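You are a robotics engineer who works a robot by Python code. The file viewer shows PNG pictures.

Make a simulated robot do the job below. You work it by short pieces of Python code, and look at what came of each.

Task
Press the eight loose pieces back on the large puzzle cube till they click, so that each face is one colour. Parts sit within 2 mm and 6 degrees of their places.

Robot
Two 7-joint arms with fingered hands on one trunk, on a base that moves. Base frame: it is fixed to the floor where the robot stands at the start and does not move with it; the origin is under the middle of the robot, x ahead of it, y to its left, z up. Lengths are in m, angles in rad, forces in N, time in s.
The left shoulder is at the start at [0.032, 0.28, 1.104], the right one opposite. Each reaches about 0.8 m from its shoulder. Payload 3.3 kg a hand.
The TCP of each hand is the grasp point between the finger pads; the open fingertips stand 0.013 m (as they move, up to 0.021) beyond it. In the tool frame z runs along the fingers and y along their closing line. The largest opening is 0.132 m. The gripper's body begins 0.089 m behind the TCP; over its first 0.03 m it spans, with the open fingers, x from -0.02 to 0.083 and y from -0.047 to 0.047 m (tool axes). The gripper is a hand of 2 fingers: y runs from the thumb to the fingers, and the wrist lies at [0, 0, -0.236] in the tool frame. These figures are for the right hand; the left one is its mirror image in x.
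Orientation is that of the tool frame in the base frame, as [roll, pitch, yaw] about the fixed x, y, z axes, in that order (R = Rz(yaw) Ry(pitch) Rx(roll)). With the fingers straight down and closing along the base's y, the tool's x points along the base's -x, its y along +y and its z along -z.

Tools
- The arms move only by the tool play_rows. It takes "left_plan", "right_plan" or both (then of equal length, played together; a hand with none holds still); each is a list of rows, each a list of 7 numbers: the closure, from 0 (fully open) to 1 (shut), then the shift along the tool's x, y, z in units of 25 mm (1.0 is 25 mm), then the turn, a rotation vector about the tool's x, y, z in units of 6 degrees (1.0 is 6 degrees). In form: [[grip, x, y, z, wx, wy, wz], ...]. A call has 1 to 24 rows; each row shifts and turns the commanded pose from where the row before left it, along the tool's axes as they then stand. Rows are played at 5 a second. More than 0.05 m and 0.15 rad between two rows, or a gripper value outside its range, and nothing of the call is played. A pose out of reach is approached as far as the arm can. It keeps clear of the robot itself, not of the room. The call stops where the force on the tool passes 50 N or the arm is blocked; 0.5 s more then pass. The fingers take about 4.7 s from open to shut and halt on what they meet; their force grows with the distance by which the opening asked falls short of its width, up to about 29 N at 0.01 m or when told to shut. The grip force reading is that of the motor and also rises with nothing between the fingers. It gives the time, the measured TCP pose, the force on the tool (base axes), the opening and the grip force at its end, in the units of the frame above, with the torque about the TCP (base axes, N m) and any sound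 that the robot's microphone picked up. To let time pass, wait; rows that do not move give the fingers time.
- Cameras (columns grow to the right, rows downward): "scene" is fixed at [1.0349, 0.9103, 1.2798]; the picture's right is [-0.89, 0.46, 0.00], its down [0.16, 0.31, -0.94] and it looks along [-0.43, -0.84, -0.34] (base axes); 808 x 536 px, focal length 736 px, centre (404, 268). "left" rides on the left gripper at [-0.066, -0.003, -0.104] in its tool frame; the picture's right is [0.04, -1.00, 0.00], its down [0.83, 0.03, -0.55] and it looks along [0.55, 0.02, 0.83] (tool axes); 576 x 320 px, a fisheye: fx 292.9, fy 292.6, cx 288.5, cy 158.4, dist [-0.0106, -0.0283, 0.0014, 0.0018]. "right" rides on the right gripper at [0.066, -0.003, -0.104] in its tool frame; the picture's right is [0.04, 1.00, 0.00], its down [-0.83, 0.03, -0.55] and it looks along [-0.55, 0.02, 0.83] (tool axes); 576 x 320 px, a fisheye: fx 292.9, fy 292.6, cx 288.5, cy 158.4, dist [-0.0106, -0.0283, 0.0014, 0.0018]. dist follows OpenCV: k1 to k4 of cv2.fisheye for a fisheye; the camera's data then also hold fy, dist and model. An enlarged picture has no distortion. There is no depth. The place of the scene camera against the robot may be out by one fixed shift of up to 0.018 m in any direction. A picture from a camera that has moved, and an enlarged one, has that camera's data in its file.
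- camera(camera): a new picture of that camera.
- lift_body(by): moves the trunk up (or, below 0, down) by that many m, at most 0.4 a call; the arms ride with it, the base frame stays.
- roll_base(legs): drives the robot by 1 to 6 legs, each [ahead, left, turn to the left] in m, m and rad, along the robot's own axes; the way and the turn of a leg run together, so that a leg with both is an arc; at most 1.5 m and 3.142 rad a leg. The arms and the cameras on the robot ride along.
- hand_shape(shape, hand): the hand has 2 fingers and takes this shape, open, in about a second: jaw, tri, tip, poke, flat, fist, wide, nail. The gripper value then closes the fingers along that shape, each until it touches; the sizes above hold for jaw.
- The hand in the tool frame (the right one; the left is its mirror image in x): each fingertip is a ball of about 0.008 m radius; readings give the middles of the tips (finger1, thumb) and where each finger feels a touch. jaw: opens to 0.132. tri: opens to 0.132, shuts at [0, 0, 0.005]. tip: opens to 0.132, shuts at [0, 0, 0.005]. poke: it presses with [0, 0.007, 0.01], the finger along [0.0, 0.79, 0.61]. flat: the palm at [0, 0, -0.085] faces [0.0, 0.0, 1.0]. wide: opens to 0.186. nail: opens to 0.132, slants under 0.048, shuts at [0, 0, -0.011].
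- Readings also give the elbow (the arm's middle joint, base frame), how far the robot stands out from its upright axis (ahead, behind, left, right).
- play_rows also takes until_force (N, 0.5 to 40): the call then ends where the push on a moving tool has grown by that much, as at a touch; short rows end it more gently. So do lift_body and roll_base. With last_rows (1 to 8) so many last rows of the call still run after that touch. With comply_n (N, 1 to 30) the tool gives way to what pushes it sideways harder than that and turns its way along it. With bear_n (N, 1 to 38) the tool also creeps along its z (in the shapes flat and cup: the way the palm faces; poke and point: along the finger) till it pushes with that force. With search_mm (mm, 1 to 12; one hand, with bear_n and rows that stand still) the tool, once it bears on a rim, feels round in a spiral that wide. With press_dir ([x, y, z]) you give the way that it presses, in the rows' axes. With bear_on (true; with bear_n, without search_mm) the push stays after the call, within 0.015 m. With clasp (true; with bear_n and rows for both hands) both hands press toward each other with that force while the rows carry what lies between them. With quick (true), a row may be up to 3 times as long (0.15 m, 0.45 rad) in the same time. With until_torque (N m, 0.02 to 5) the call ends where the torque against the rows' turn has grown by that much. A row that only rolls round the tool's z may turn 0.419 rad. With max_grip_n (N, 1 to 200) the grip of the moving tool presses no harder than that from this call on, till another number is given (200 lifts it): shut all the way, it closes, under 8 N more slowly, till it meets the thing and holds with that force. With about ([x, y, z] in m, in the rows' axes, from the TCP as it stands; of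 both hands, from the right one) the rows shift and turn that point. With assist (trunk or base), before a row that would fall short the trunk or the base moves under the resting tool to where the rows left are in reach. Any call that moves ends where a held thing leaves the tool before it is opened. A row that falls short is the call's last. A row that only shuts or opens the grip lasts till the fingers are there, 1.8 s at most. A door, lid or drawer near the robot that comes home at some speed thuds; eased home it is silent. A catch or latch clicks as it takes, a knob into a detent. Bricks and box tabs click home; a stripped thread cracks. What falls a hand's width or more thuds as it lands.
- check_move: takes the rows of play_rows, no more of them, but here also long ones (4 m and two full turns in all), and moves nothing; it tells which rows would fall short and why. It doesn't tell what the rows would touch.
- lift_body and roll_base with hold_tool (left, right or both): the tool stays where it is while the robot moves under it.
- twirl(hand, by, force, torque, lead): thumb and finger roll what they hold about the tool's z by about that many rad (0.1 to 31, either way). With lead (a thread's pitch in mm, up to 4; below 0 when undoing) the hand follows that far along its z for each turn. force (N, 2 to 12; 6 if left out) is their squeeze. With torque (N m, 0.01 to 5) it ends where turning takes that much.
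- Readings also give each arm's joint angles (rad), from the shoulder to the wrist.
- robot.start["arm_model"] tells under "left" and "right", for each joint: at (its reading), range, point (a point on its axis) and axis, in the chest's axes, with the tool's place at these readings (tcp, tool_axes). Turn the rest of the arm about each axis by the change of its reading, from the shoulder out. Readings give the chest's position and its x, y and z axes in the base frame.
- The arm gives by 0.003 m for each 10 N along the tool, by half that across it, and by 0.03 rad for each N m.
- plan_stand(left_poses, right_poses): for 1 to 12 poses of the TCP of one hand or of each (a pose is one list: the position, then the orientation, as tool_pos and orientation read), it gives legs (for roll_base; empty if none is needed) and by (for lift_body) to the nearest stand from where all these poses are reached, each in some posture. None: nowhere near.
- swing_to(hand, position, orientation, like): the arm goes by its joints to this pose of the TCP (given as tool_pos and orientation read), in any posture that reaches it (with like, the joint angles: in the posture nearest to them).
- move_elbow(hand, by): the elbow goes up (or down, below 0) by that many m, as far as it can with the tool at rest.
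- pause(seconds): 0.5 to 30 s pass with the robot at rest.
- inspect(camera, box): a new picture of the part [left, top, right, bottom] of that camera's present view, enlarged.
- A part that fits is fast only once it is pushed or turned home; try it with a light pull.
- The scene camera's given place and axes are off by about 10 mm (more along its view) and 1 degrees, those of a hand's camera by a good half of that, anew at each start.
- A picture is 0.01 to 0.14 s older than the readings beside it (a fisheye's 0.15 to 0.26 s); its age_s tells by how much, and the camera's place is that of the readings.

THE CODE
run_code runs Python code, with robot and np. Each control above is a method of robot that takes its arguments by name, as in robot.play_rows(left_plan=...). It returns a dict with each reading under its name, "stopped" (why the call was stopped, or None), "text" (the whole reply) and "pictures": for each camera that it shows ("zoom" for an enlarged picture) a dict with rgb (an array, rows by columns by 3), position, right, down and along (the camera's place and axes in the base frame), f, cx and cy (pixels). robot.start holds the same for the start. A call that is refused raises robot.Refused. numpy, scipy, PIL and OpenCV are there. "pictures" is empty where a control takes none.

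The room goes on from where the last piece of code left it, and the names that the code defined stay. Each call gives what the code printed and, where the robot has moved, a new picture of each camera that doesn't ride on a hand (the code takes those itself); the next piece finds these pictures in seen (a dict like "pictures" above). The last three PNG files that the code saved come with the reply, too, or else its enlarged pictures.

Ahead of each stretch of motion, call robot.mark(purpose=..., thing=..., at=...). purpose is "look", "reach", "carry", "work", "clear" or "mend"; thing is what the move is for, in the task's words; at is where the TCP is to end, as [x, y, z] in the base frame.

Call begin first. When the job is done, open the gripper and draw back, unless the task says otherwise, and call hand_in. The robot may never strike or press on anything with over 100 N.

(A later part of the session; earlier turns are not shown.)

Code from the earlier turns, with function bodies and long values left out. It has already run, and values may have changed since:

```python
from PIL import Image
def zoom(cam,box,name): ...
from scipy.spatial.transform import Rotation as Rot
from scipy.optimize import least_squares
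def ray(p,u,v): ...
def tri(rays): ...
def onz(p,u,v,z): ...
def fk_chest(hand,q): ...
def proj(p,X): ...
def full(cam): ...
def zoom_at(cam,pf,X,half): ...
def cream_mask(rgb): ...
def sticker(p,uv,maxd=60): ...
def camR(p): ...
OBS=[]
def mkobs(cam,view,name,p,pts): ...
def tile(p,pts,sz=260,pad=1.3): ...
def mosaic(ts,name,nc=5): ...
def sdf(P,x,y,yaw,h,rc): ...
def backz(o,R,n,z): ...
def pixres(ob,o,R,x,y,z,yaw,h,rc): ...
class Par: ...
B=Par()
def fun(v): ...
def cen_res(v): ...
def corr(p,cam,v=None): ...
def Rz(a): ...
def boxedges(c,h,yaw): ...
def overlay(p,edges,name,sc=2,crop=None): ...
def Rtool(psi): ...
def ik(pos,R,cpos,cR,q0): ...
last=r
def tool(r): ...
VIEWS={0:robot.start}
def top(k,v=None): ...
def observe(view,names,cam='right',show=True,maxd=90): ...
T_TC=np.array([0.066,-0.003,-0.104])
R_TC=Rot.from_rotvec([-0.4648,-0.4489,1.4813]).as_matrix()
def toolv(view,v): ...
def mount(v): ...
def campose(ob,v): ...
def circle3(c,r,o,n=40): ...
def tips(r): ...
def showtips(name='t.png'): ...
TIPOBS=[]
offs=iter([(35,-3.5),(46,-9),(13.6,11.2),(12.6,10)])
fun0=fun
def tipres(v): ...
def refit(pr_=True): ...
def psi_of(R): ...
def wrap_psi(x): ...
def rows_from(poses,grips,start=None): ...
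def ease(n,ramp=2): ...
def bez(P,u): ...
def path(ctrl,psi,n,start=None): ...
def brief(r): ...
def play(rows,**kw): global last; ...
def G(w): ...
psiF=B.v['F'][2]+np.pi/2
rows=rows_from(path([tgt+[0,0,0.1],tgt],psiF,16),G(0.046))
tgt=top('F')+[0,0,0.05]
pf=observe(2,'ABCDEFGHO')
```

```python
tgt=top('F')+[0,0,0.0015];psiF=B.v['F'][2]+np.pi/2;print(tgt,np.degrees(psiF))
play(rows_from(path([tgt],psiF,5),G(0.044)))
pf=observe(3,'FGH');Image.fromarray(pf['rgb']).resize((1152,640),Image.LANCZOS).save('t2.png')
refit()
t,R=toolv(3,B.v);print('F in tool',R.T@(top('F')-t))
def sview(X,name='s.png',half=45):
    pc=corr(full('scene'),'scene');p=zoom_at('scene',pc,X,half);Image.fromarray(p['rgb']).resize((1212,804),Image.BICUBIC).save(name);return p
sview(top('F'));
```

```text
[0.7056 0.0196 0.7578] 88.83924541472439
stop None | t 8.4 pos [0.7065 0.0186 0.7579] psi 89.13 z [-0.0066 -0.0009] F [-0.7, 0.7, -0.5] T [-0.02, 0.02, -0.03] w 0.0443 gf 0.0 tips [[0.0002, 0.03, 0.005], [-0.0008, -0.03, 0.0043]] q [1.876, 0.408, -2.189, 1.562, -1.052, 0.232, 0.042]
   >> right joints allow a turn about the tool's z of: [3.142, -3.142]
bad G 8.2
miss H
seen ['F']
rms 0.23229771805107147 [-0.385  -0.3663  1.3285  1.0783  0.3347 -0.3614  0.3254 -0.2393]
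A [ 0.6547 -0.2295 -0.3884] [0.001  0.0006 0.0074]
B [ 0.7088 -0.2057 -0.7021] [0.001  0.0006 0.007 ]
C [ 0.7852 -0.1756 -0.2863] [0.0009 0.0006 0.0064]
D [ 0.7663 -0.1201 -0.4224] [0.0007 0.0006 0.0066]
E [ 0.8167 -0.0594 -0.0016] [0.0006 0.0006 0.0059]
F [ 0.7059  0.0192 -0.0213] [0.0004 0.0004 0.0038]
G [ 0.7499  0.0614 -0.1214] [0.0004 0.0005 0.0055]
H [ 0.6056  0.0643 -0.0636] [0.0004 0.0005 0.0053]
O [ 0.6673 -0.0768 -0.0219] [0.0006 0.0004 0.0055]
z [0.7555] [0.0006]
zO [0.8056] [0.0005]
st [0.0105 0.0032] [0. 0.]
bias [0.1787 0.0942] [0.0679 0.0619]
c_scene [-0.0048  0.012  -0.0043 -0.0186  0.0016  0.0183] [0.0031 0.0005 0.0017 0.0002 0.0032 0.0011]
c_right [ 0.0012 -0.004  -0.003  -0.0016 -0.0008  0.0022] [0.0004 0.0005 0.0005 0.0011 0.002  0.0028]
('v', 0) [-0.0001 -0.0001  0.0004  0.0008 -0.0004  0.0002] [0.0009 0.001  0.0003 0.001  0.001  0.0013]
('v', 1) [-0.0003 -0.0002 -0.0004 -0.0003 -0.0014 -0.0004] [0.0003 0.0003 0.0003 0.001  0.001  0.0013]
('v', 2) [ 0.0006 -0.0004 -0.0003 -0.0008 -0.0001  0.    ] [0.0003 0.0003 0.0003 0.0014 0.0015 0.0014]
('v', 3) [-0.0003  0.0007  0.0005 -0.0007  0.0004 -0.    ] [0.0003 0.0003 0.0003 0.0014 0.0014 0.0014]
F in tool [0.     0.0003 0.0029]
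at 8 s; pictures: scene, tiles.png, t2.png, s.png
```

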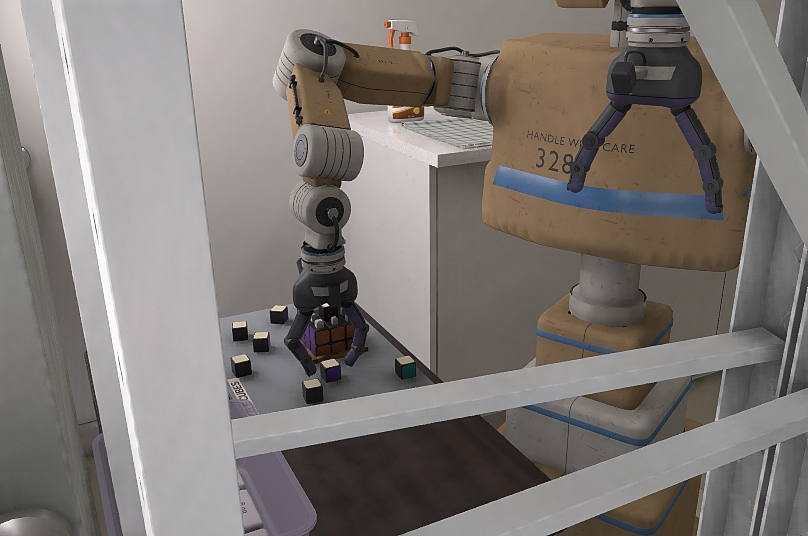

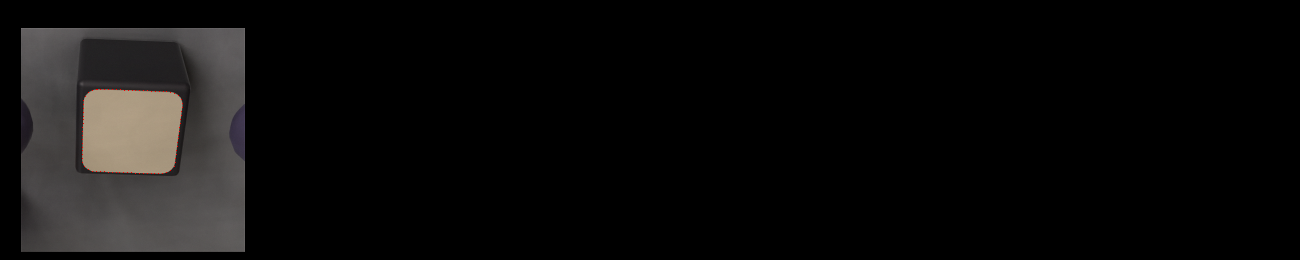

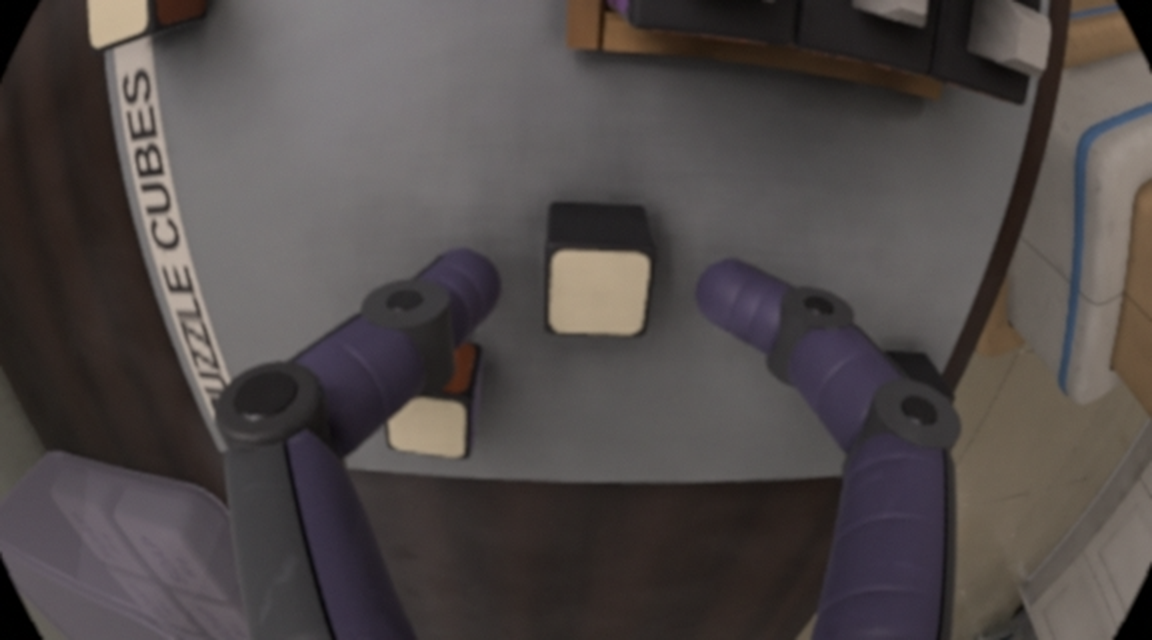

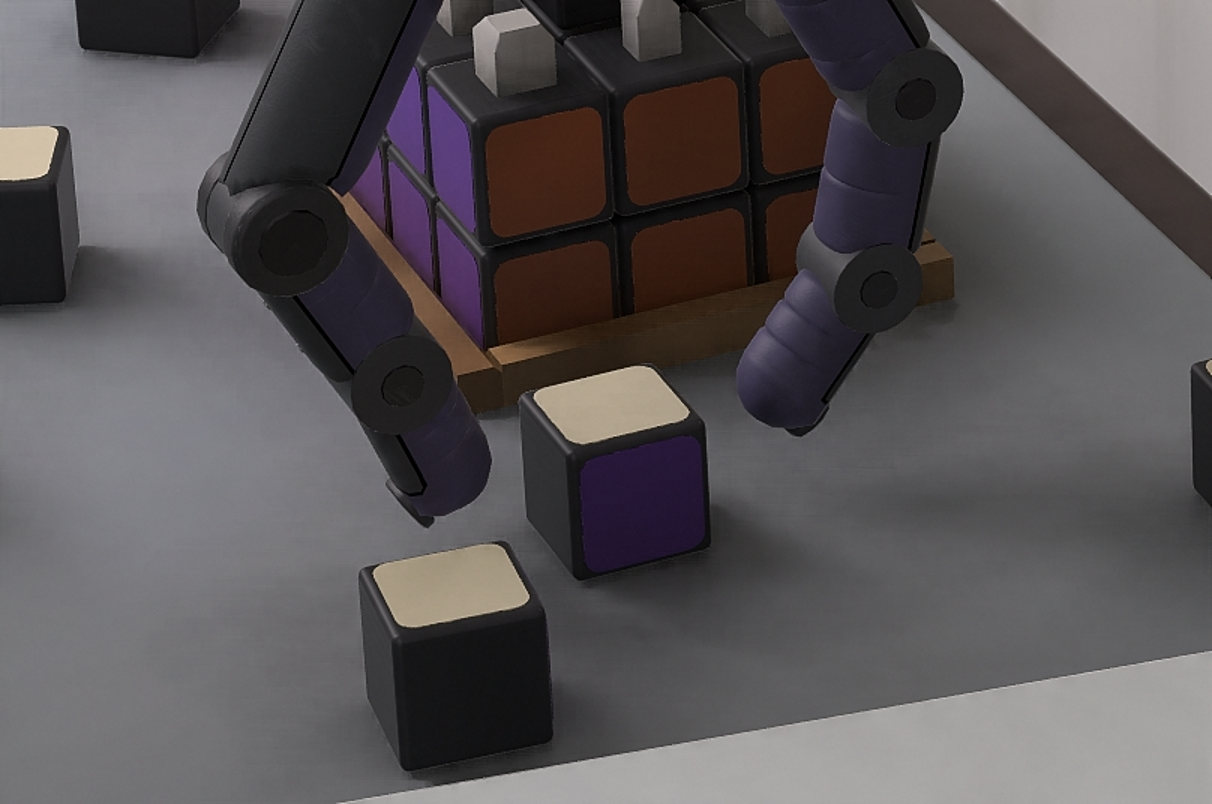

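```python
play([[1,0,0,0.045,0,0,0],[1,0,0,0,0,0,0],[1,0,0,0,0,0,0],[1,0,0,0,0,0,0]],max_grip_n=16)
def pix6(ob,o,R,X,Rp,bias=0.18):
    # sticker with free pose: go to the sticker's frame
    return pixres(ob,Rp.T@(o-X),Rp.T@R,0,0,0,0,*B.v['st'])-bias
def grab(cam,X,maxd=120):
    pf=full(cam);pc=corr(pf,cam);rad=0.015/np.linalg.norm(X-pc['position'])*pf['f']
    p=zoom_at(cam,pc,X,max(46,int(rad*1.5)));pts=sticker(p,proj(corr(p,cam),X)[0],maxd)
    if pts is None or len(pts)<15: return None,p,None
    return mkobs(cam,None,'x',p,pts),p,pts
def fit6(obs,X0,R0,zsig=None,tsig=None):
    cp=[campose(ob,B.v) for ob in obs]
    def f(x,obs):
        Rp=Rot.from_rotvec(x[3:]).as_matrix()@R0
        e=[pix6(ob,o,R,x[:3],Rp) for ob,(o,R) in zip(obs,cp)]
        return np.concatenate(e+[[(x[2]-X0[2])/(zsig or 1)],x[3:5]/(tsig or 10)])
    x=np.r_[X0,0,0,0];xs=[1e-3]*3+[2e-2]*3
    x=least_squares(lambda x:np.r_[f(x,obs),(x[2]-X0[2])/1e-4,x[3:]/3e-3],x,x_scale=xs,loss='soft_l1',f_scale=3).x
    for fs in (2,0.7): x=least_squares(f,x,args=(obs,),x_scale=xs,loss='cauchy',f_scale=fs).x
    o2=[]
    for ob,(o,R) in zip(obs,cp):
        e=pix6(ob,o,R,x[:3],Rot.from_rotvec(x[3:]).as_matrix()@R0);o2.append(dict(ob,n=ob['n'][np.abs(e)<1.0]))
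    r=least_squares(f,x,args=(o2,),x_scale=xs);x=r.x
    return x[:3],Rot.from_rotvec(x[3:]).as_matrix()@R0,round(float(np.std(r.fun)),2),[(len(a_['n']),len(b_['n'])) for a_,b_ in zip(o2,obs)]
def eul(R): return Rot.from_matrix(R).as_euler('xyz',degrees=True).round(2)
def held():
    t,R=tool(last);X=t+R@[0,0,0.002];R0=R@np.diag([-1.,1,-1])
    ob,p,pts=grab('right',X);X,Rp,e,n=fit6([ob],X,R0)
    print('held: tool',(R.T@(X-t)*1000).round(2),'rel rot',eul(R0.T@Rp),'world',X,eul(Rp),e,n)
    Image.fromarray(p['rgb']).save('h.png')
    return X,Rp
held();sview(top('F'));
```

```text
stop None | t 9.7 pos [0.7063 0.0186 0.7578] psi 89.19 z [-0.0045  0.0031] F [0.1, 0.6, 0.2] T [0.01, -0.02, -0.04] w 0.0192 gf 11.6 tips [[-0.0001, 0.0188, 0.0062], [-0.0007, -0.0203, 0.0051]] q [1.876, 0.41, -2.189, 1.566, -1.051, 0.23, 0.044]
   >> right_mean force: [0.19, -0.3, 0.16]
   >> right_touch: [[-0.0001, 0.0114, 0.0062], [0.0002, -0.0125, 0.005]]
   >> right joints allow a turn about the tool's z of: [3.142, -3.142]
held: tool [-0.53  0.08  1.33] rel rot [-0.89 -0.25 -0.43] world [0.7062 0.0191 0.7565] [-0.62 -0.42 88.75] 0.15 [(81, 81)]
at 10 s; pictures: scene, h.png, s.png
```

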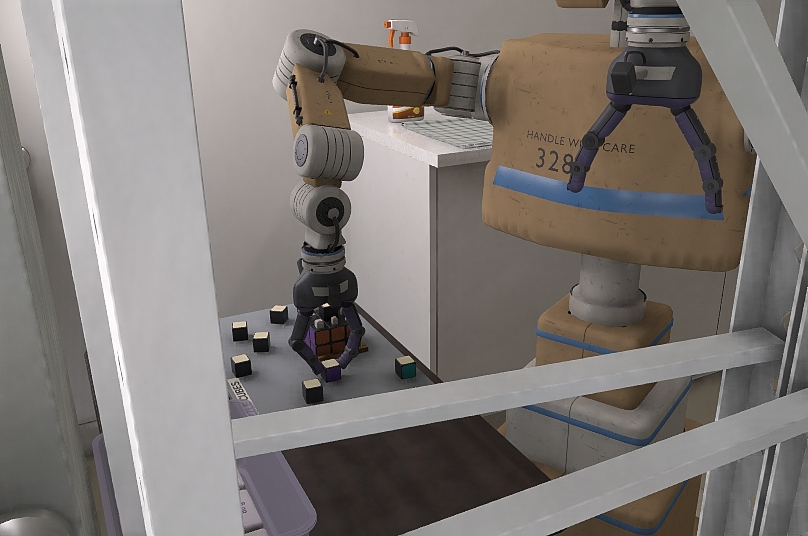

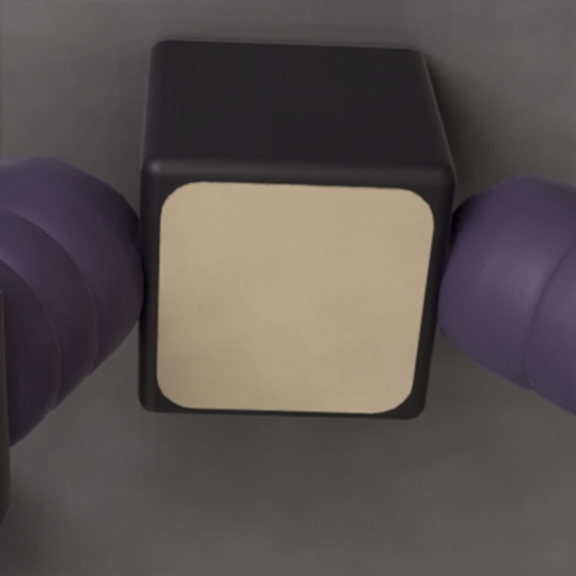

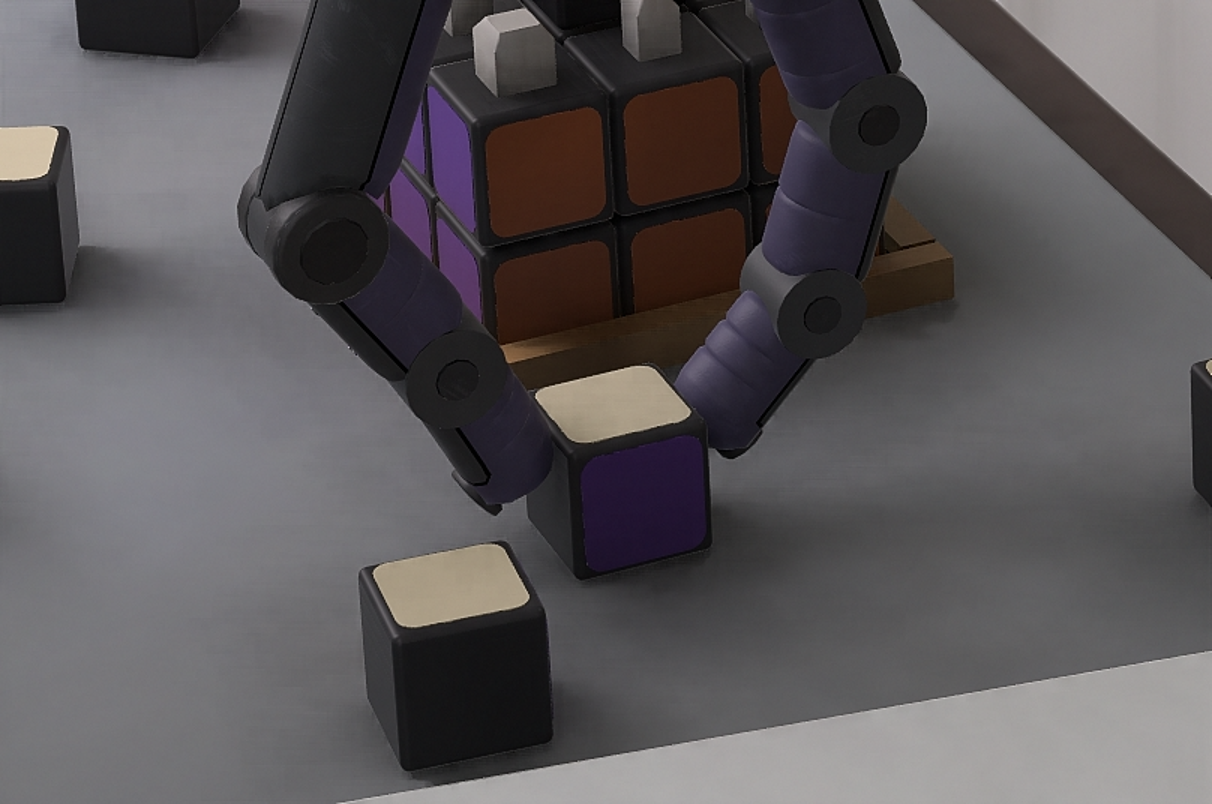

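```python
a=0.025
def slot(i,j): return top('O')+Rz(B.v['O'][2])@[i*a,j*a,0]
S=slot(1,0);t,_=tool(last)
robot.mark(purpose="carry",thing="the purple edge piece",at=(S+[0,0,0.002]).tolist())
tgt=S+[0,0,0.034];print(tgt,np.degrees(B.v['O'][2]))
P=path([t+[0,0,0.11],tgt+[0,0,0.035],tgt],B.v['O'][2],14)
print(np.array([p[0] for p in P]).T.round(3))
play(rows_from(P,1))
def rel(i,j,ref=(0,0),scene=True):
    X,Rp=held()
    ob,p,pts=grab('right',slot(*ref));XO,RO,e,n=fit6([ob],slot(*ref),Rz(B.v['O'][2]))
    print('ref',XO,eul(RO),e,n,'vs model',((XO-slot(*ref))*1000).round(2))
    yaw=np.radians(eul(RO)[2]);d=Rz(yaw).T@(X-XO)-[(i-ref[0])*a,(j-ref[1])*a,0]
    print('piece - slot (mm)',(d*1000).round(2),'dyaw',round((eul(Rp)[2]-eul(RO)[2]+45)%90-45,2),'normal',Rp[:2,2])
    Image.fromarray(zoom_at('right',corr(full('right'),'right'),(X+slot(i,j))/2-[0,0,0.01],95)['rgb']).resize((864,864),Image.BICUBIC).save('h.png')
    if scene:
        o1,p1,_=grab('scene',X,40);o2,p2,_=grab('scene',slot(*ref),40)
        if o1 is not None:
            X1,R1,e1,n1=fit6([o1],np.r_[X[:2],slot(i,j)[2]+d[2]],Rp,zsig=1e-5);print(' scene piece-slot',((X1-slot(i,j))*1000).round(2),eul(R1),e1,n1)
        if o2 is not None:
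            X2,R2,e2,n2=fit6([o2],slot(*ref),Rz(B.v['O'][2]),zsig=1e-5,tsig=1e-4);print(' scene ref',((X2-slot(*ref))*1000).round(2),eul(R2),e2,n2)
    sview(top('O')-[0,0,0.005])
    return d,X,Rp
d,X,Rp=rel(1,0)
```

```text
[ 0.6923 -0.0774  0.8396] -1.256751565321442
[[ 0.706  0.706  0.705  0.704  0.703  0.701  0.699  0.698  0.696  0.694  0.693  0.693  0.692  0.692]
 [ 0.018  0.017  0.011  0.004 -0.006 -0.018 -0.029 -0.041 -0.053 -0.062 -0.07  -0.076 -0.077 -0.077]
 [ 0.767  0.783  0.804  0.822  0.836  0.846  0.853  0.857  0.858  0.857  0.853  0.847  0.842  0.84 ]]
stop None | t 12.8 pos [ 0.6928 -0.0769  0.8394] psi -1.47 z [ 0.0018 -0.0066] F [-0.2, 0.2, -0.2] T [0.0, -0.01, 0.02] w 0.0211 gf 15.8 tips [[-0.0002, 0.0159, 0.0051], [0.0004, -0.017, 0.0041]] q [2.112, 0.763, -2.115, 1.915, -1.274, 0.251, 1.573]
   >> right_touch: [[0.0002, 0.0108, 0.0054], [-0.0008, -0.0126, 0.0046]]
   >> right joints allow a turn about the tool's z of: [1.396, -4.538]
held: tool [-0.66 -0.29  0.68] rel rot [ 0.35 -0.05 -0.37] world [ 0.6935 -0.0772  0.8387] [-0.03 -0.17 -1.83] 0.23 [(78, 82)]
ref [ 0.6686 -0.075   0.8046] [-0.52 -0.07 -2.54] 0.17 [(62, 62)] vs model [ 1.32  1.81 -0.96]
piece - slot (mm) [-0.07 -1.07 34.12] dyaw 0.71 normal [-0.003   0.0006]
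 scene piece-slot [ 0.89  1.59 34.12] [ 0.53 -0.19 -2.12] 0.17 [(98, 124)]
 scene ref [-0.01 -0.02 -0.  ] [ 0.   -0.   -1.17] 0.19 [(58, 63)]
at 13 s; pictures: scene, h.png, s.png
```

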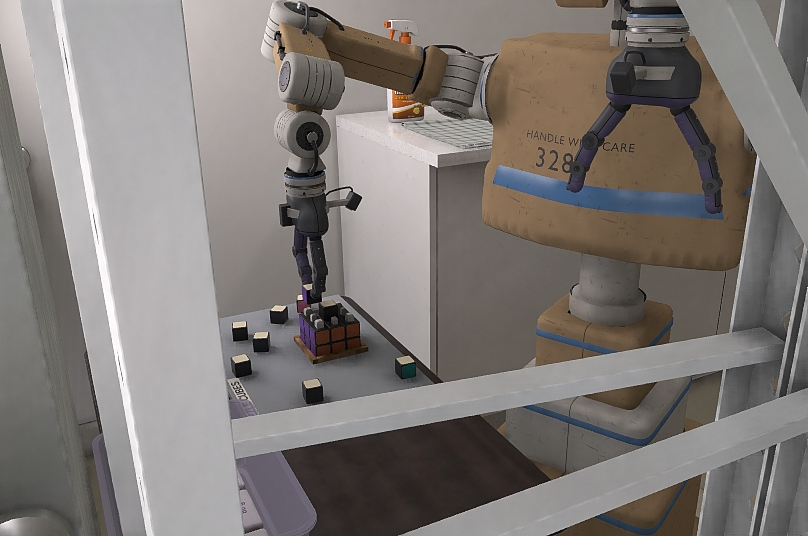

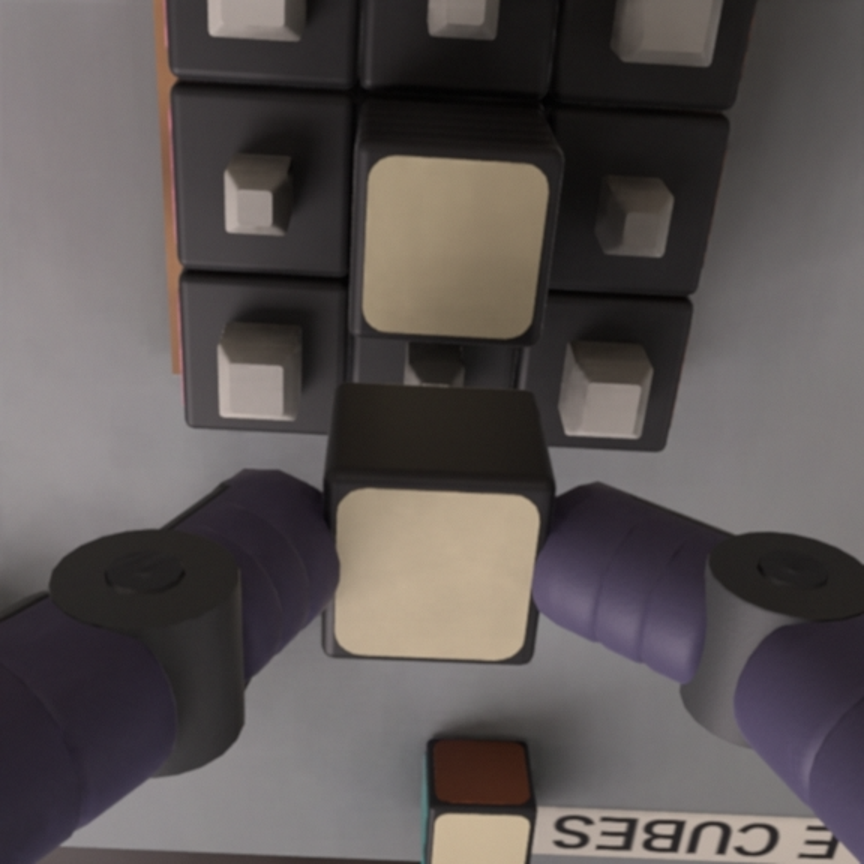

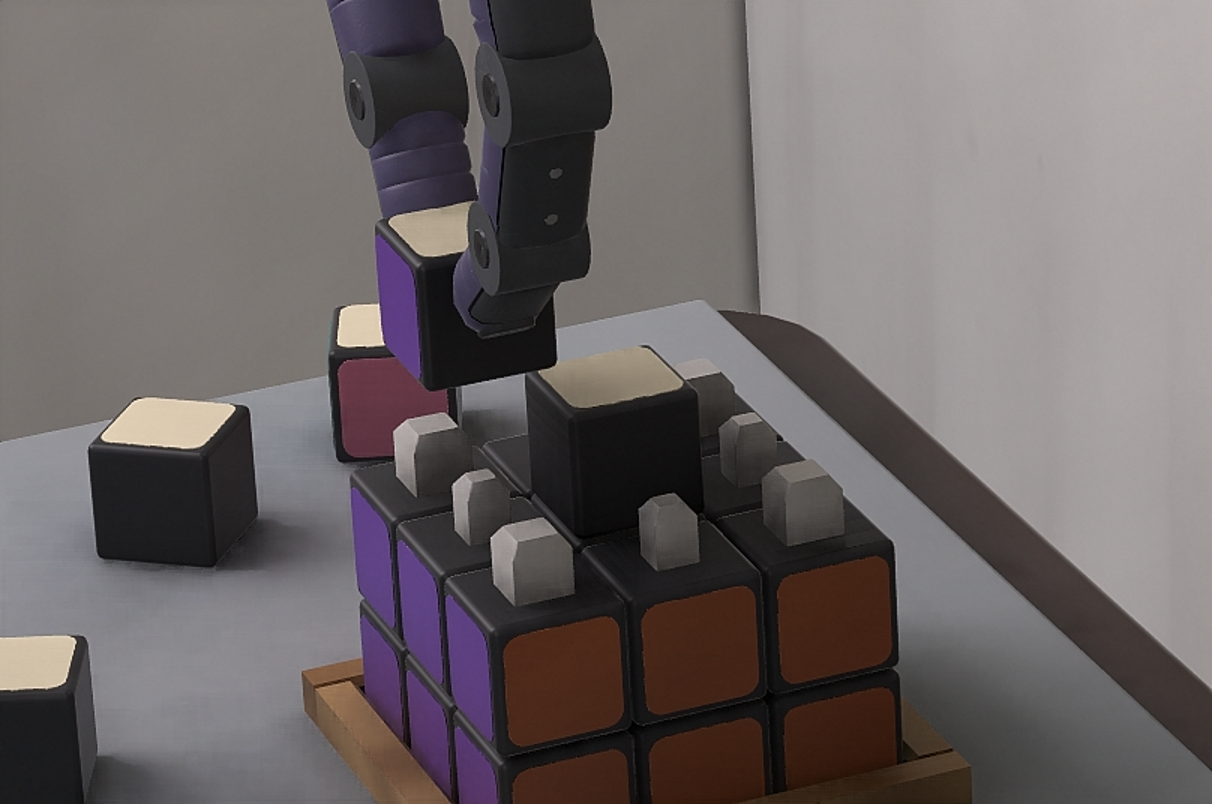

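```python
VSIG=np.array([.0009,.0009,.0006,.003,.003,.008])
for k in B.v:
    if isinstance(k,tuple) and k[1]>0: B.sig[k]=VSIG
B.sig[('v',0)]=np.array([.002,.002,.0006,.003,.003,.008])
B.add(('v',4),np.zeros(6),VSIG)
pf=observe(4,'ABCDEGHO');Image.fromarray(pf['rgb']).resize((1152,640),Image.LANCZOS).save('t2.png')
refit()
for ob in OBS:
    o,R=campose(ob,B.v);k=ob['name'];e=pixres(ob,o,R,*top(k),B.v[k][2],*B.v['st'])
    if ob['view']>=2: print(ob['view'],k,round(e.mean(),2),round(e.std(),2))
```

```text
miss C
miss D
seen ['A', 'B', 'E', 'G', 'O']
rms 0.2285955887401018 [-0.5939 -0.1969  1.1455  0.443   0.3307 -0.1975  0.904  -0.654 ]
A [ 0.6552 -0.2288 -0.3874] [0.001  0.0007 0.0056]
B [ 0.7092 -0.205  -0.7016] [0.0009 0.0007 0.005 ]
C [ 0.7855 -0.1748 -0.2855] [0.0009 0.0008 0.0065]
D [ 0.7666 -0.1195 -0.4216] [0.0007 0.0007 0.0067]
E [ 0.817  -0.0587 -0.0014] [0.0006 0.0008 0.0049]
F [ 0.7062  0.0197 -0.0189] [0.0005 0.0006 0.0049]
G [ 0.7502  0.0618 -0.121 ] [0.0006 0.0006 0.0049]
H [ 0.606   0.0646 -0.0626] [0.0005 0.0006 0.0055]
O [ 0.6677 -0.0764 -0.0201] [0.0006 0.0006 0.0042]
z [0.7557] [0.0006]
zO [0.8057] [0.0006]
st [0.0105 0.0032] [0. 0.]
bias [0.2383 0.1469] [0.0504 0.0463]
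c_scene [-0.0049  0.0122 -0.0039 -0.0185  0.0015  0.0178] [0.0035 0.0006 0.0021 0.0002 0.0033 0.0012]
c_right [ 0.0009 -0.0047 -0.0031 -0.001   0.0046 -0.0013] [0.0005 0.0005 0.0005 0.0016 0.0025 0.0032]
('v', 0) [ 0.0005 -0.0001 -0.0001 -0.0007 -0.0016 -0.0044] [0.0009 0.0011 0.0004 0.0016 0.0015 0.0034]
('v', 1) [-0.0002 -0.0003 -0.0004 -0.0009 -0.0033 -0.0053] [0.0006 0.0005 0.0004 0.0016 0.0016 0.0034]
('v', 2) [ 0.0009  0.0001 -0.0005 -0.0014  0.0002 -0.0026] [0.0005 0.0005 0.0004 0.0026 0.0028 0.0046]
('v', 3) [-0.0001  0.0011  0.0004 -0.0013  0.0004 -0.0026] [0.0005 0.0005 0.0004 0.0023 0.0026 0.0045]
('v', 4) [-0.0008 -0.0009  0.0006  0.0035  0.0013  0.0187] [0.0006 0.0005 0.0003 0.0015 0.0016 0.0034]
2 F 0.26 0.18
3 F 0.24 0.17
4 A 0.32 0.09
4 B 0.25 0.12
4 E 0.17 0.17
4 G 0.22 0.15
4 O 0.13 0.18
at 13 s; pictures: tiles.png, t2.png
```

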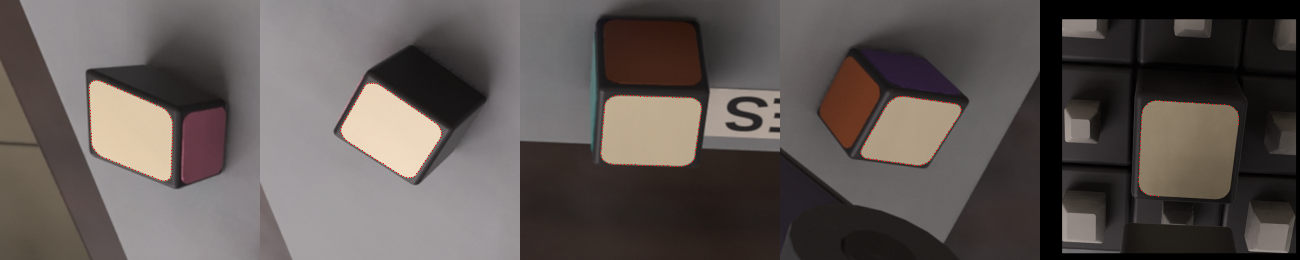

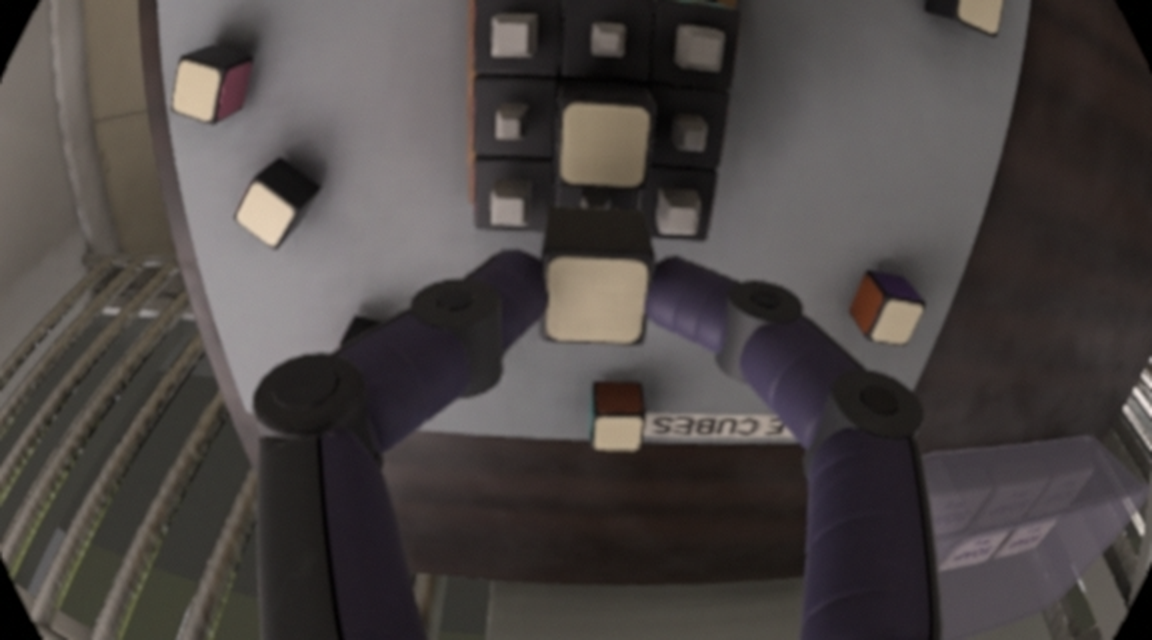

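```python
last=robot.pause(seconds=0.5);brief(last)
B.sig[('v',4)]=VSIG*3;B.sig[('v',2)]=VSIG*2;B.sig[('v',3)]=VSIG*[1,1,3,1,1,1]
B.add(('v',5),np.zeros(6),VSIG*0.7)
pf=observe(5,'ABEGO',show=False)
refit()
d,X,Rp=rel(1,0)
```

```text
stop None | t 13.3 pos [ 0.6928 -0.077   0.8395] psi -1.35 z [-0.0002 -0.0066] F [-0.3, 0.1, 0.4] T [-0.02, -0.01, 0.01] w 0.0211 gf 15.9 tips [[-0.0002, 0.0159, 0.0051], [0.0004, -0.017, 0.0041]] q [2.112, 0.763, -2.115, 1.915, -1.274, 0.253, 1.571]
   >> right_mean force: [-0.03, 0.07, -0.4]
   >> right_touch: [[-0.0005, 0.0107, 0.0052], [-0.0005, -0.0138, 0.0033]]
seen ['A', 'B', 'E', 'G', 'O']
rms 0.22231217703987022 [-0.3551 -0.5323  0.8035  0.3568  0.7226 -0.1269  0.6781 -0.6409]
A [ 0.656  -0.2278 -0.385 ] [0.0009 0.0007 0.0049]
B [ 0.7098 -0.204  -0.6997] [0.0008 0.0007 0.0044]
C [ 0.7859 -0.1737 -0.2834] [0.0008 0.0008 0.0065]
D [ 0.7669 -0.1186 -0.4195] [0.0007 0.0007 0.0066]
E [ 0.817  -0.0579  0.0012] [0.0006 0.0008 0.0044]
F [ 0.7064  0.02   -0.0182] [0.0005 0.0006 0.005 ]
G [ 0.7501  0.0622 -0.119 ] [0.0006 0.0006 0.0044]
H [ 0.6063  0.0646 -0.0604] [0.0006 0.0006 0.0054]
O [ 0.6682 -0.0759 -0.0178] [0.0005 0.0005 0.0038]
z [0.7569] [0.0007]
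zO [0.8067] [0.0006]
st [0.0105 0.0032] [0. 0.]
bias [0.2878 0.1828] [0.0446 0.0419]
c_scene [-0.0033  0.0116 -0.0015 -0.0185 -0.0004  0.017 ] [0.0034 0.0006 0.0023 0.0002 0.0032 0.0012]
c_right [ 0.0008 -0.0046 -0.0028 -0.0022  0.0042 -0.0001] [0.0004 0.0005 0.0005 0.0014 0.0023 0.0031]
('v', 0) [ 0.0019 -0.0001  0.     -0.0008 -0.0005 -0.0008] [0.0009 0.0011 0.0004 0.0014 0.0014 0.0031]
('v', 1) [ 0.     -0.0004 -0.0002 -0.0015 -0.0025 -0.0018] [0.0006 0.0005 0.0004 0.0014 0.0014 0.0031]
('v', 2) [ 0.0012  0.0004  0.0003 -0.0031  0.0013 -0.0006] [0.0006 0.0006 0.0004 0.004  0.0048 0.0052]
('v', 3) [ 0.0002  0.0014  0.0014 -0.002   0.0003 -0.0007] [0.0006 0.0005 0.0005 0.0023 0.0026 0.0048]
('v', 4) [-0.0005 -0.0003  0.0014  0.0034  0.0026  0.0222] [0.0005 0.0005 0.0003 0.0014 0.0014 0.0031]
('v', 5) [-0.0004 -0.0005 -0.0001  0.0018 -0.0007 -0.    ] [0.0005 0.0005 0.0003 0.0014 0.0014 0.0031]
held: tool [-0.61 -0.36  0.05] rel rot [ 0.47 -0.05 -0.1 ] world [ 0.6934 -0.0774  0.8395] [ 0.1  -0.05 -1.45] 0.22 [(78, 82)]
ref [ 0.6685 -0.0755  0.8069] [-0.32  0.12 -1.03] 0.2 [(60, 60)] vs model [0.38 0.47 0.2 ]
piece - slot (mm) [-0.11 -1.48 32.53] dyaw -0.42 normal [-0.0009 -0.0017]
 scene piece-slot [-0.43 -1.97 32.53] [ 0.43 -0.3  -1.42] 0.2 [(100, 126)]
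 scene ref [-0.06  0.    0.  ] [ 0.   -0.   -1.09] 0.19 [(59, 63)]
at 13 s; pictures: scene, h.png, s.png
```

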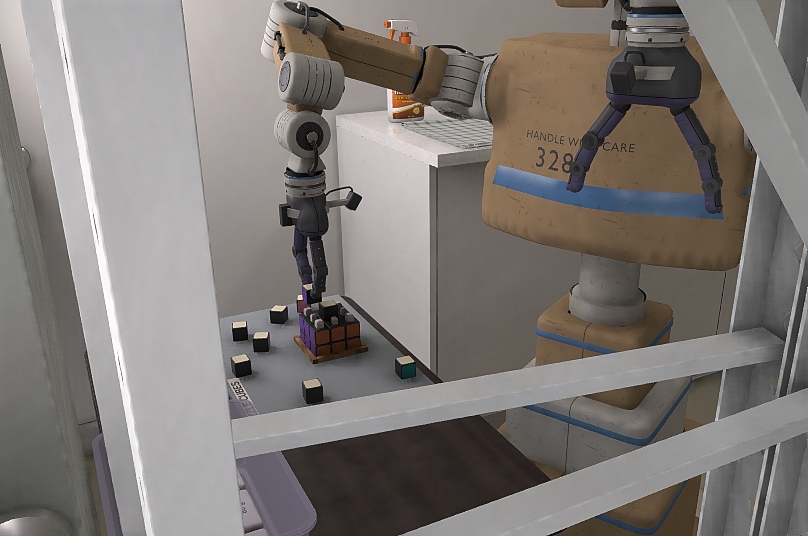

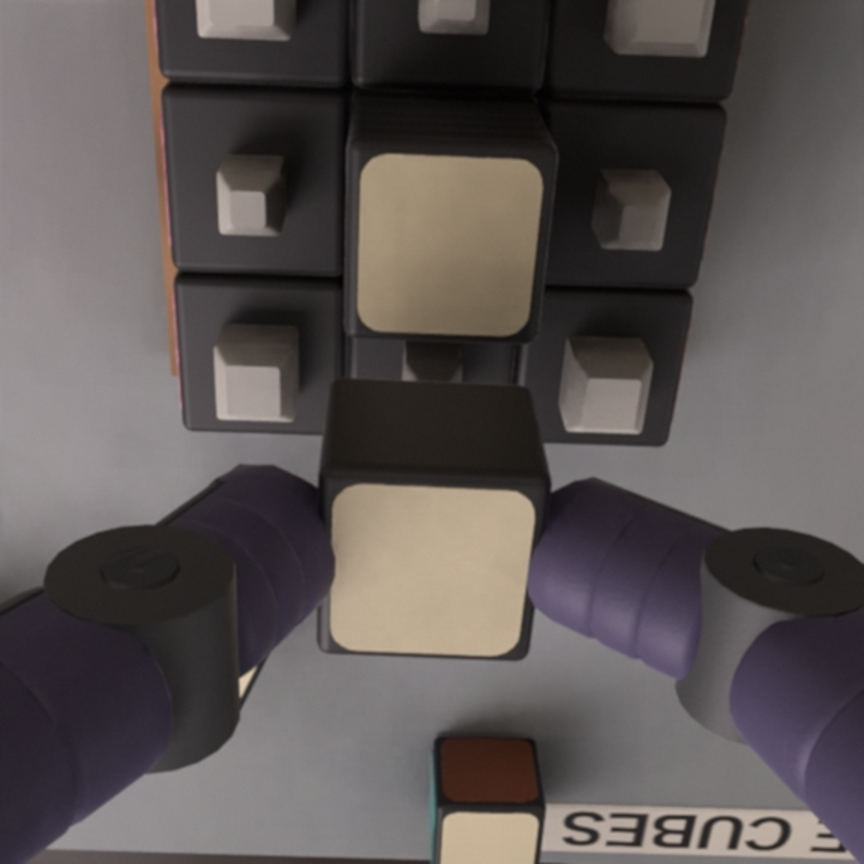

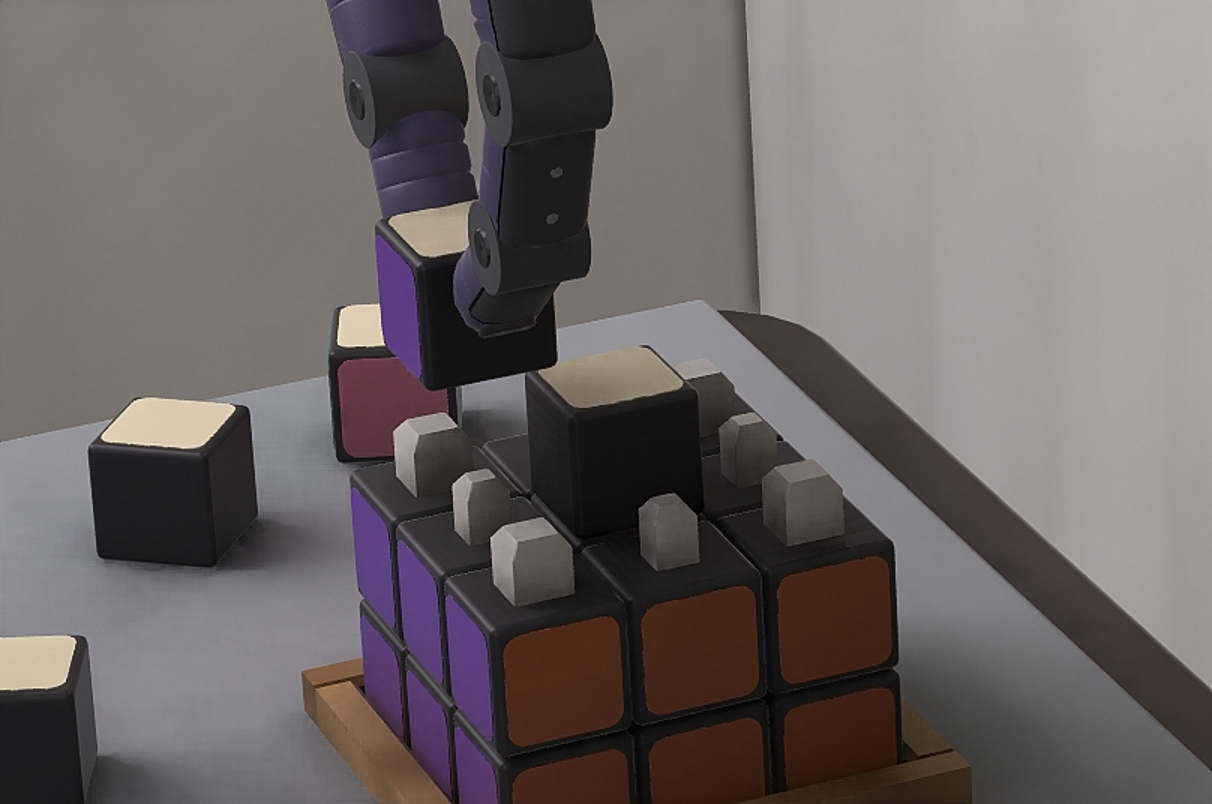

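```python
def wrows(steps,g):
    # steps: world shifts (m) with optional yaw (rad)
    t,R=tool(last);rows=[]
    for st,gg in zip(steps,np.broadcast_to(g,len(steps))):
        st=np.r_[st,np.zeros(4-len(st))]
        rows.append([float(gg)]+(R.T@st[:3]/0.025).tolist()+(R.T@[0,0,st[3]]/np.radians(6)).tolist());R=Rz(st[3])@R
    return rows
play(wrows([[0.0004,0.0015,-0.005,np.radians(0.4)],[0,0,-0.006],[0,0,-0.007],[0,0,0]],1),until_force=5)
d,X,Rp=rel(1,0)
```

```text
stop None | t 14.4 pos [ 0.692  -0.0763  0.8218] psi -1.18 z [ 0.0009 -0.0056] F [0.1, -0.8, 0.3] T [-0.04, -0.01, -0.02] w 0.0211 gf 15.8 tips [[-0.0002, 0.0159, 0.0051], [0.0004, -0.017, 0.0041]] q [2.061, 0.756, -2.122, 1.899, -1.244, 0.211, 1.567]
   >> right_touch: [[-0.0001, 0.0111, 0.0049], [0.0002, -0.0132, 0.0041]]
   >> right joints allow a turn about the tool's z of: [1.396, -4.538]
held: tool [-0.59 -0.37  0.02] rel rot [ 0.45 -0.02 -0.09] world [ 0.6926 -0.0767  0.8218] [ 0.13 -0.08 -1.27] 0.17 [(77, 82)]
ref [ 0.6668 -0.0768  0.8052] [ 0.42  1.02 -0.86] 0.15 [(58, 58)] vs model [-1.37 -0.92 -1.52]
piece - slot (mm) [ 0.79  0.55 16.6 ] dyaw -0.41 normal [-0.0014 -0.0022]
 scene piece-slot [ 2.34  5.41 16.6 ] [ 0.46 -0.07 -1.59] 0.22 [(102, 129)]
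 scene ref [-0.06 -0.04 -0.  ] [ 0.   -0.   -0.94] 0.13 [(92, 114)]
at 14 s; pictures: scene, h.png, s.png
```

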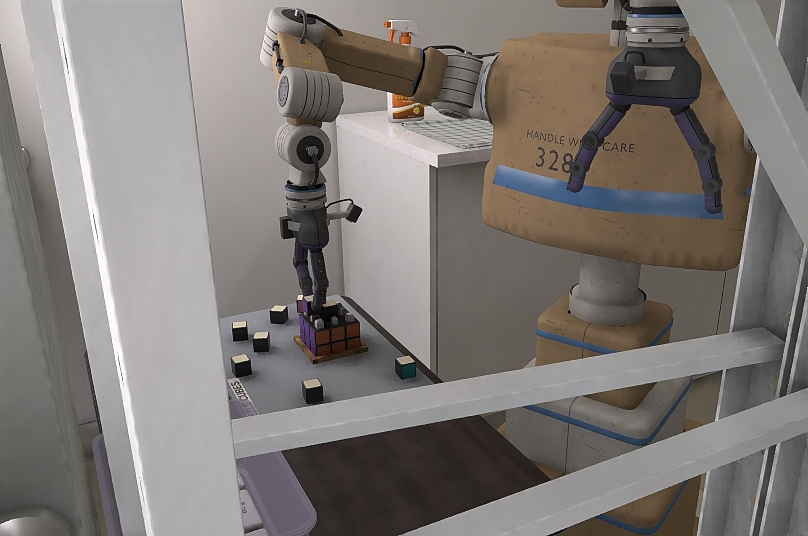

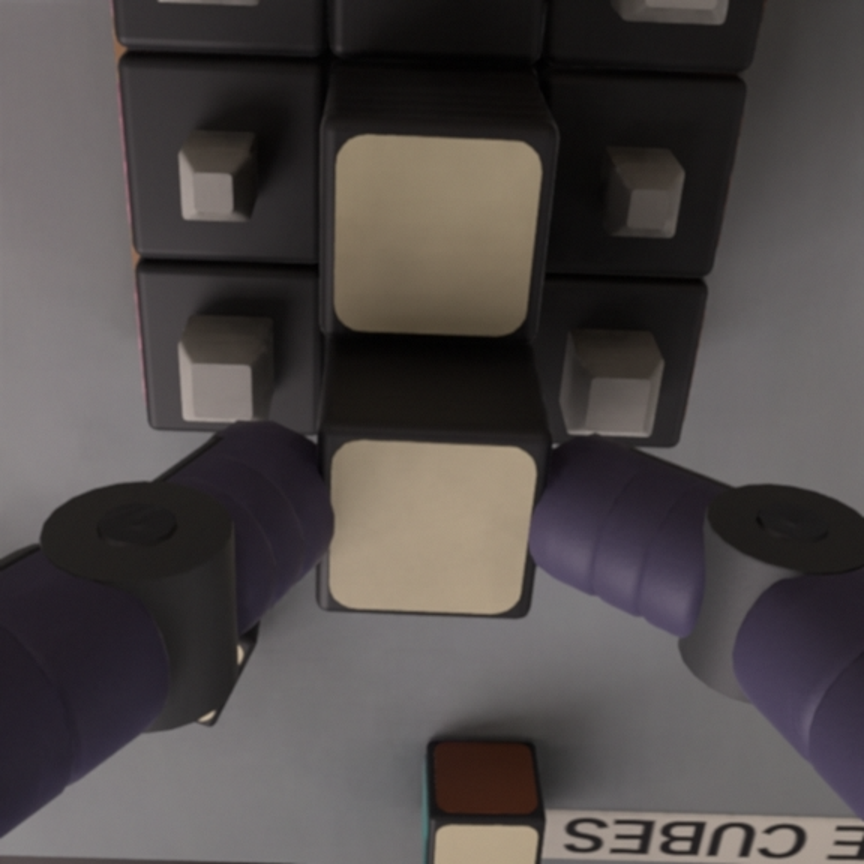

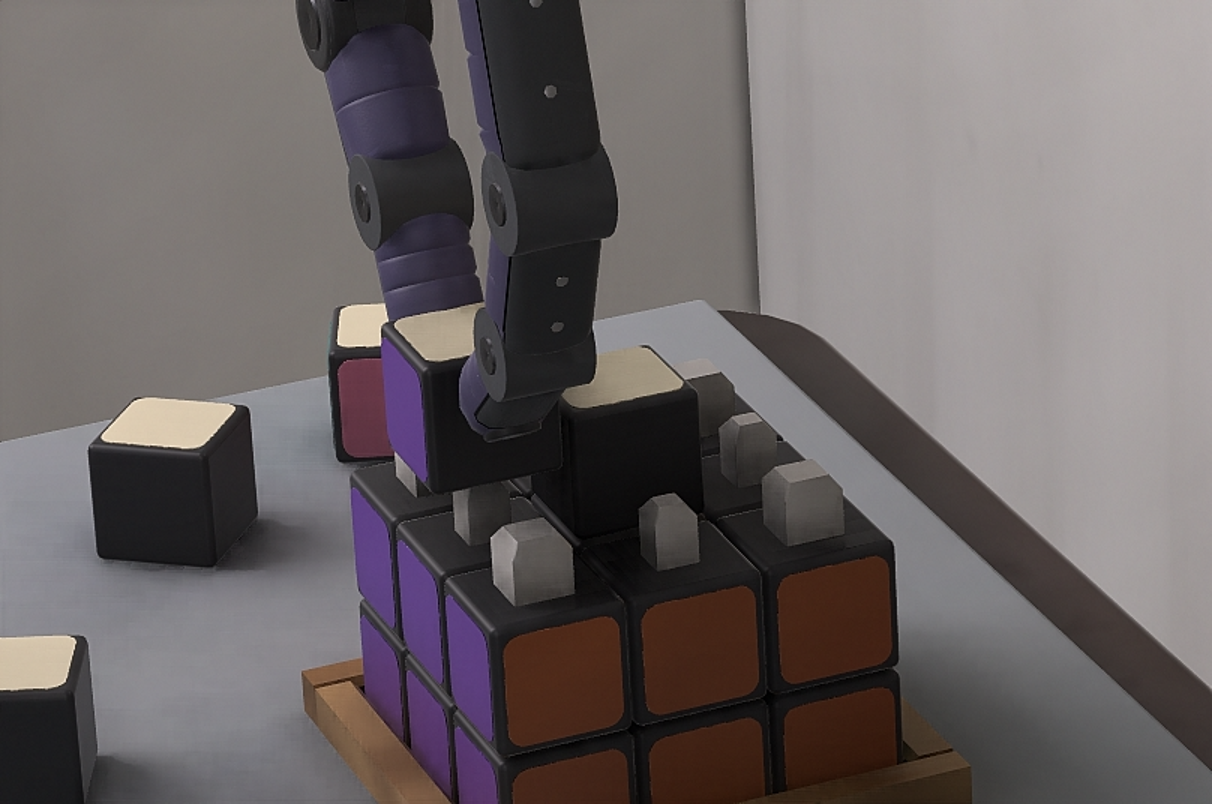

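```python
robot.mark(purpose="work",thing="the purple edge piece",at=slot(1,0).tolist())
play(wrows([[-0.0006,-0.0006,-0.002]]+[[0,0,-0.002]]*4+[[0,0,-0.0012]]*7+[[0,0,0]]*2,1),until_force=10)
d,X,Rp=rel(1,0)
```

```text
stop None | t 17.4 pos [ 0.6921 -0.0762  0.8061] psi -1.18 z [ 0.0019 -0.0036] F [0.1, -1.0, 6.7] T [0.01, 0.01, 0.0] w 0.0213 gf 16.0 tips [[0.0004, 0.0168, 0.0047], [0.0004, -0.017, 0.0041]] q [2.019, 0.759, -2.129, 1.897, -1.22, 0.173, 1.566]
   >> right_mean force: [1.33, -0.68, 6.86]
   >> right_touch: [[0.0, 0.0121, 0.0047], [0.0004, -0.0122, 0.0044]]
   >> right joints allow a turn about the tool's z of: [1.396, -4.538]
   >> heard: snap
held: tool [-0.67  0.22 -0.76] rel rot [-0.06 -0.02 -0.02] world [ 0.6928 -0.076   0.8069] [-0.26 -0.14 -1.2 ] 0.2 [(78, 82)]
ref [ 0.6678 -0.0757  0.8069] [-0.08 -0.08 -0.98] 0.15 [(82, 82)] vs model [-0.37  0.23  0.18]
piece - slot (mm) [-0.02  0.13 -0.04] dyaw -0.22 normal [-0.0023  0.0046]
 scene piece-slot [-0.51  0.23 -0.04] [-0.04 -0.1  -1.43] 0.18 [(108, 138)]
 scene ref [-0.42  0.3   0.  ] [-0.   -0.   -1.02] 0.19 [(83, 112)]
at 17 s; pictures: scene, h.png, s.png
```

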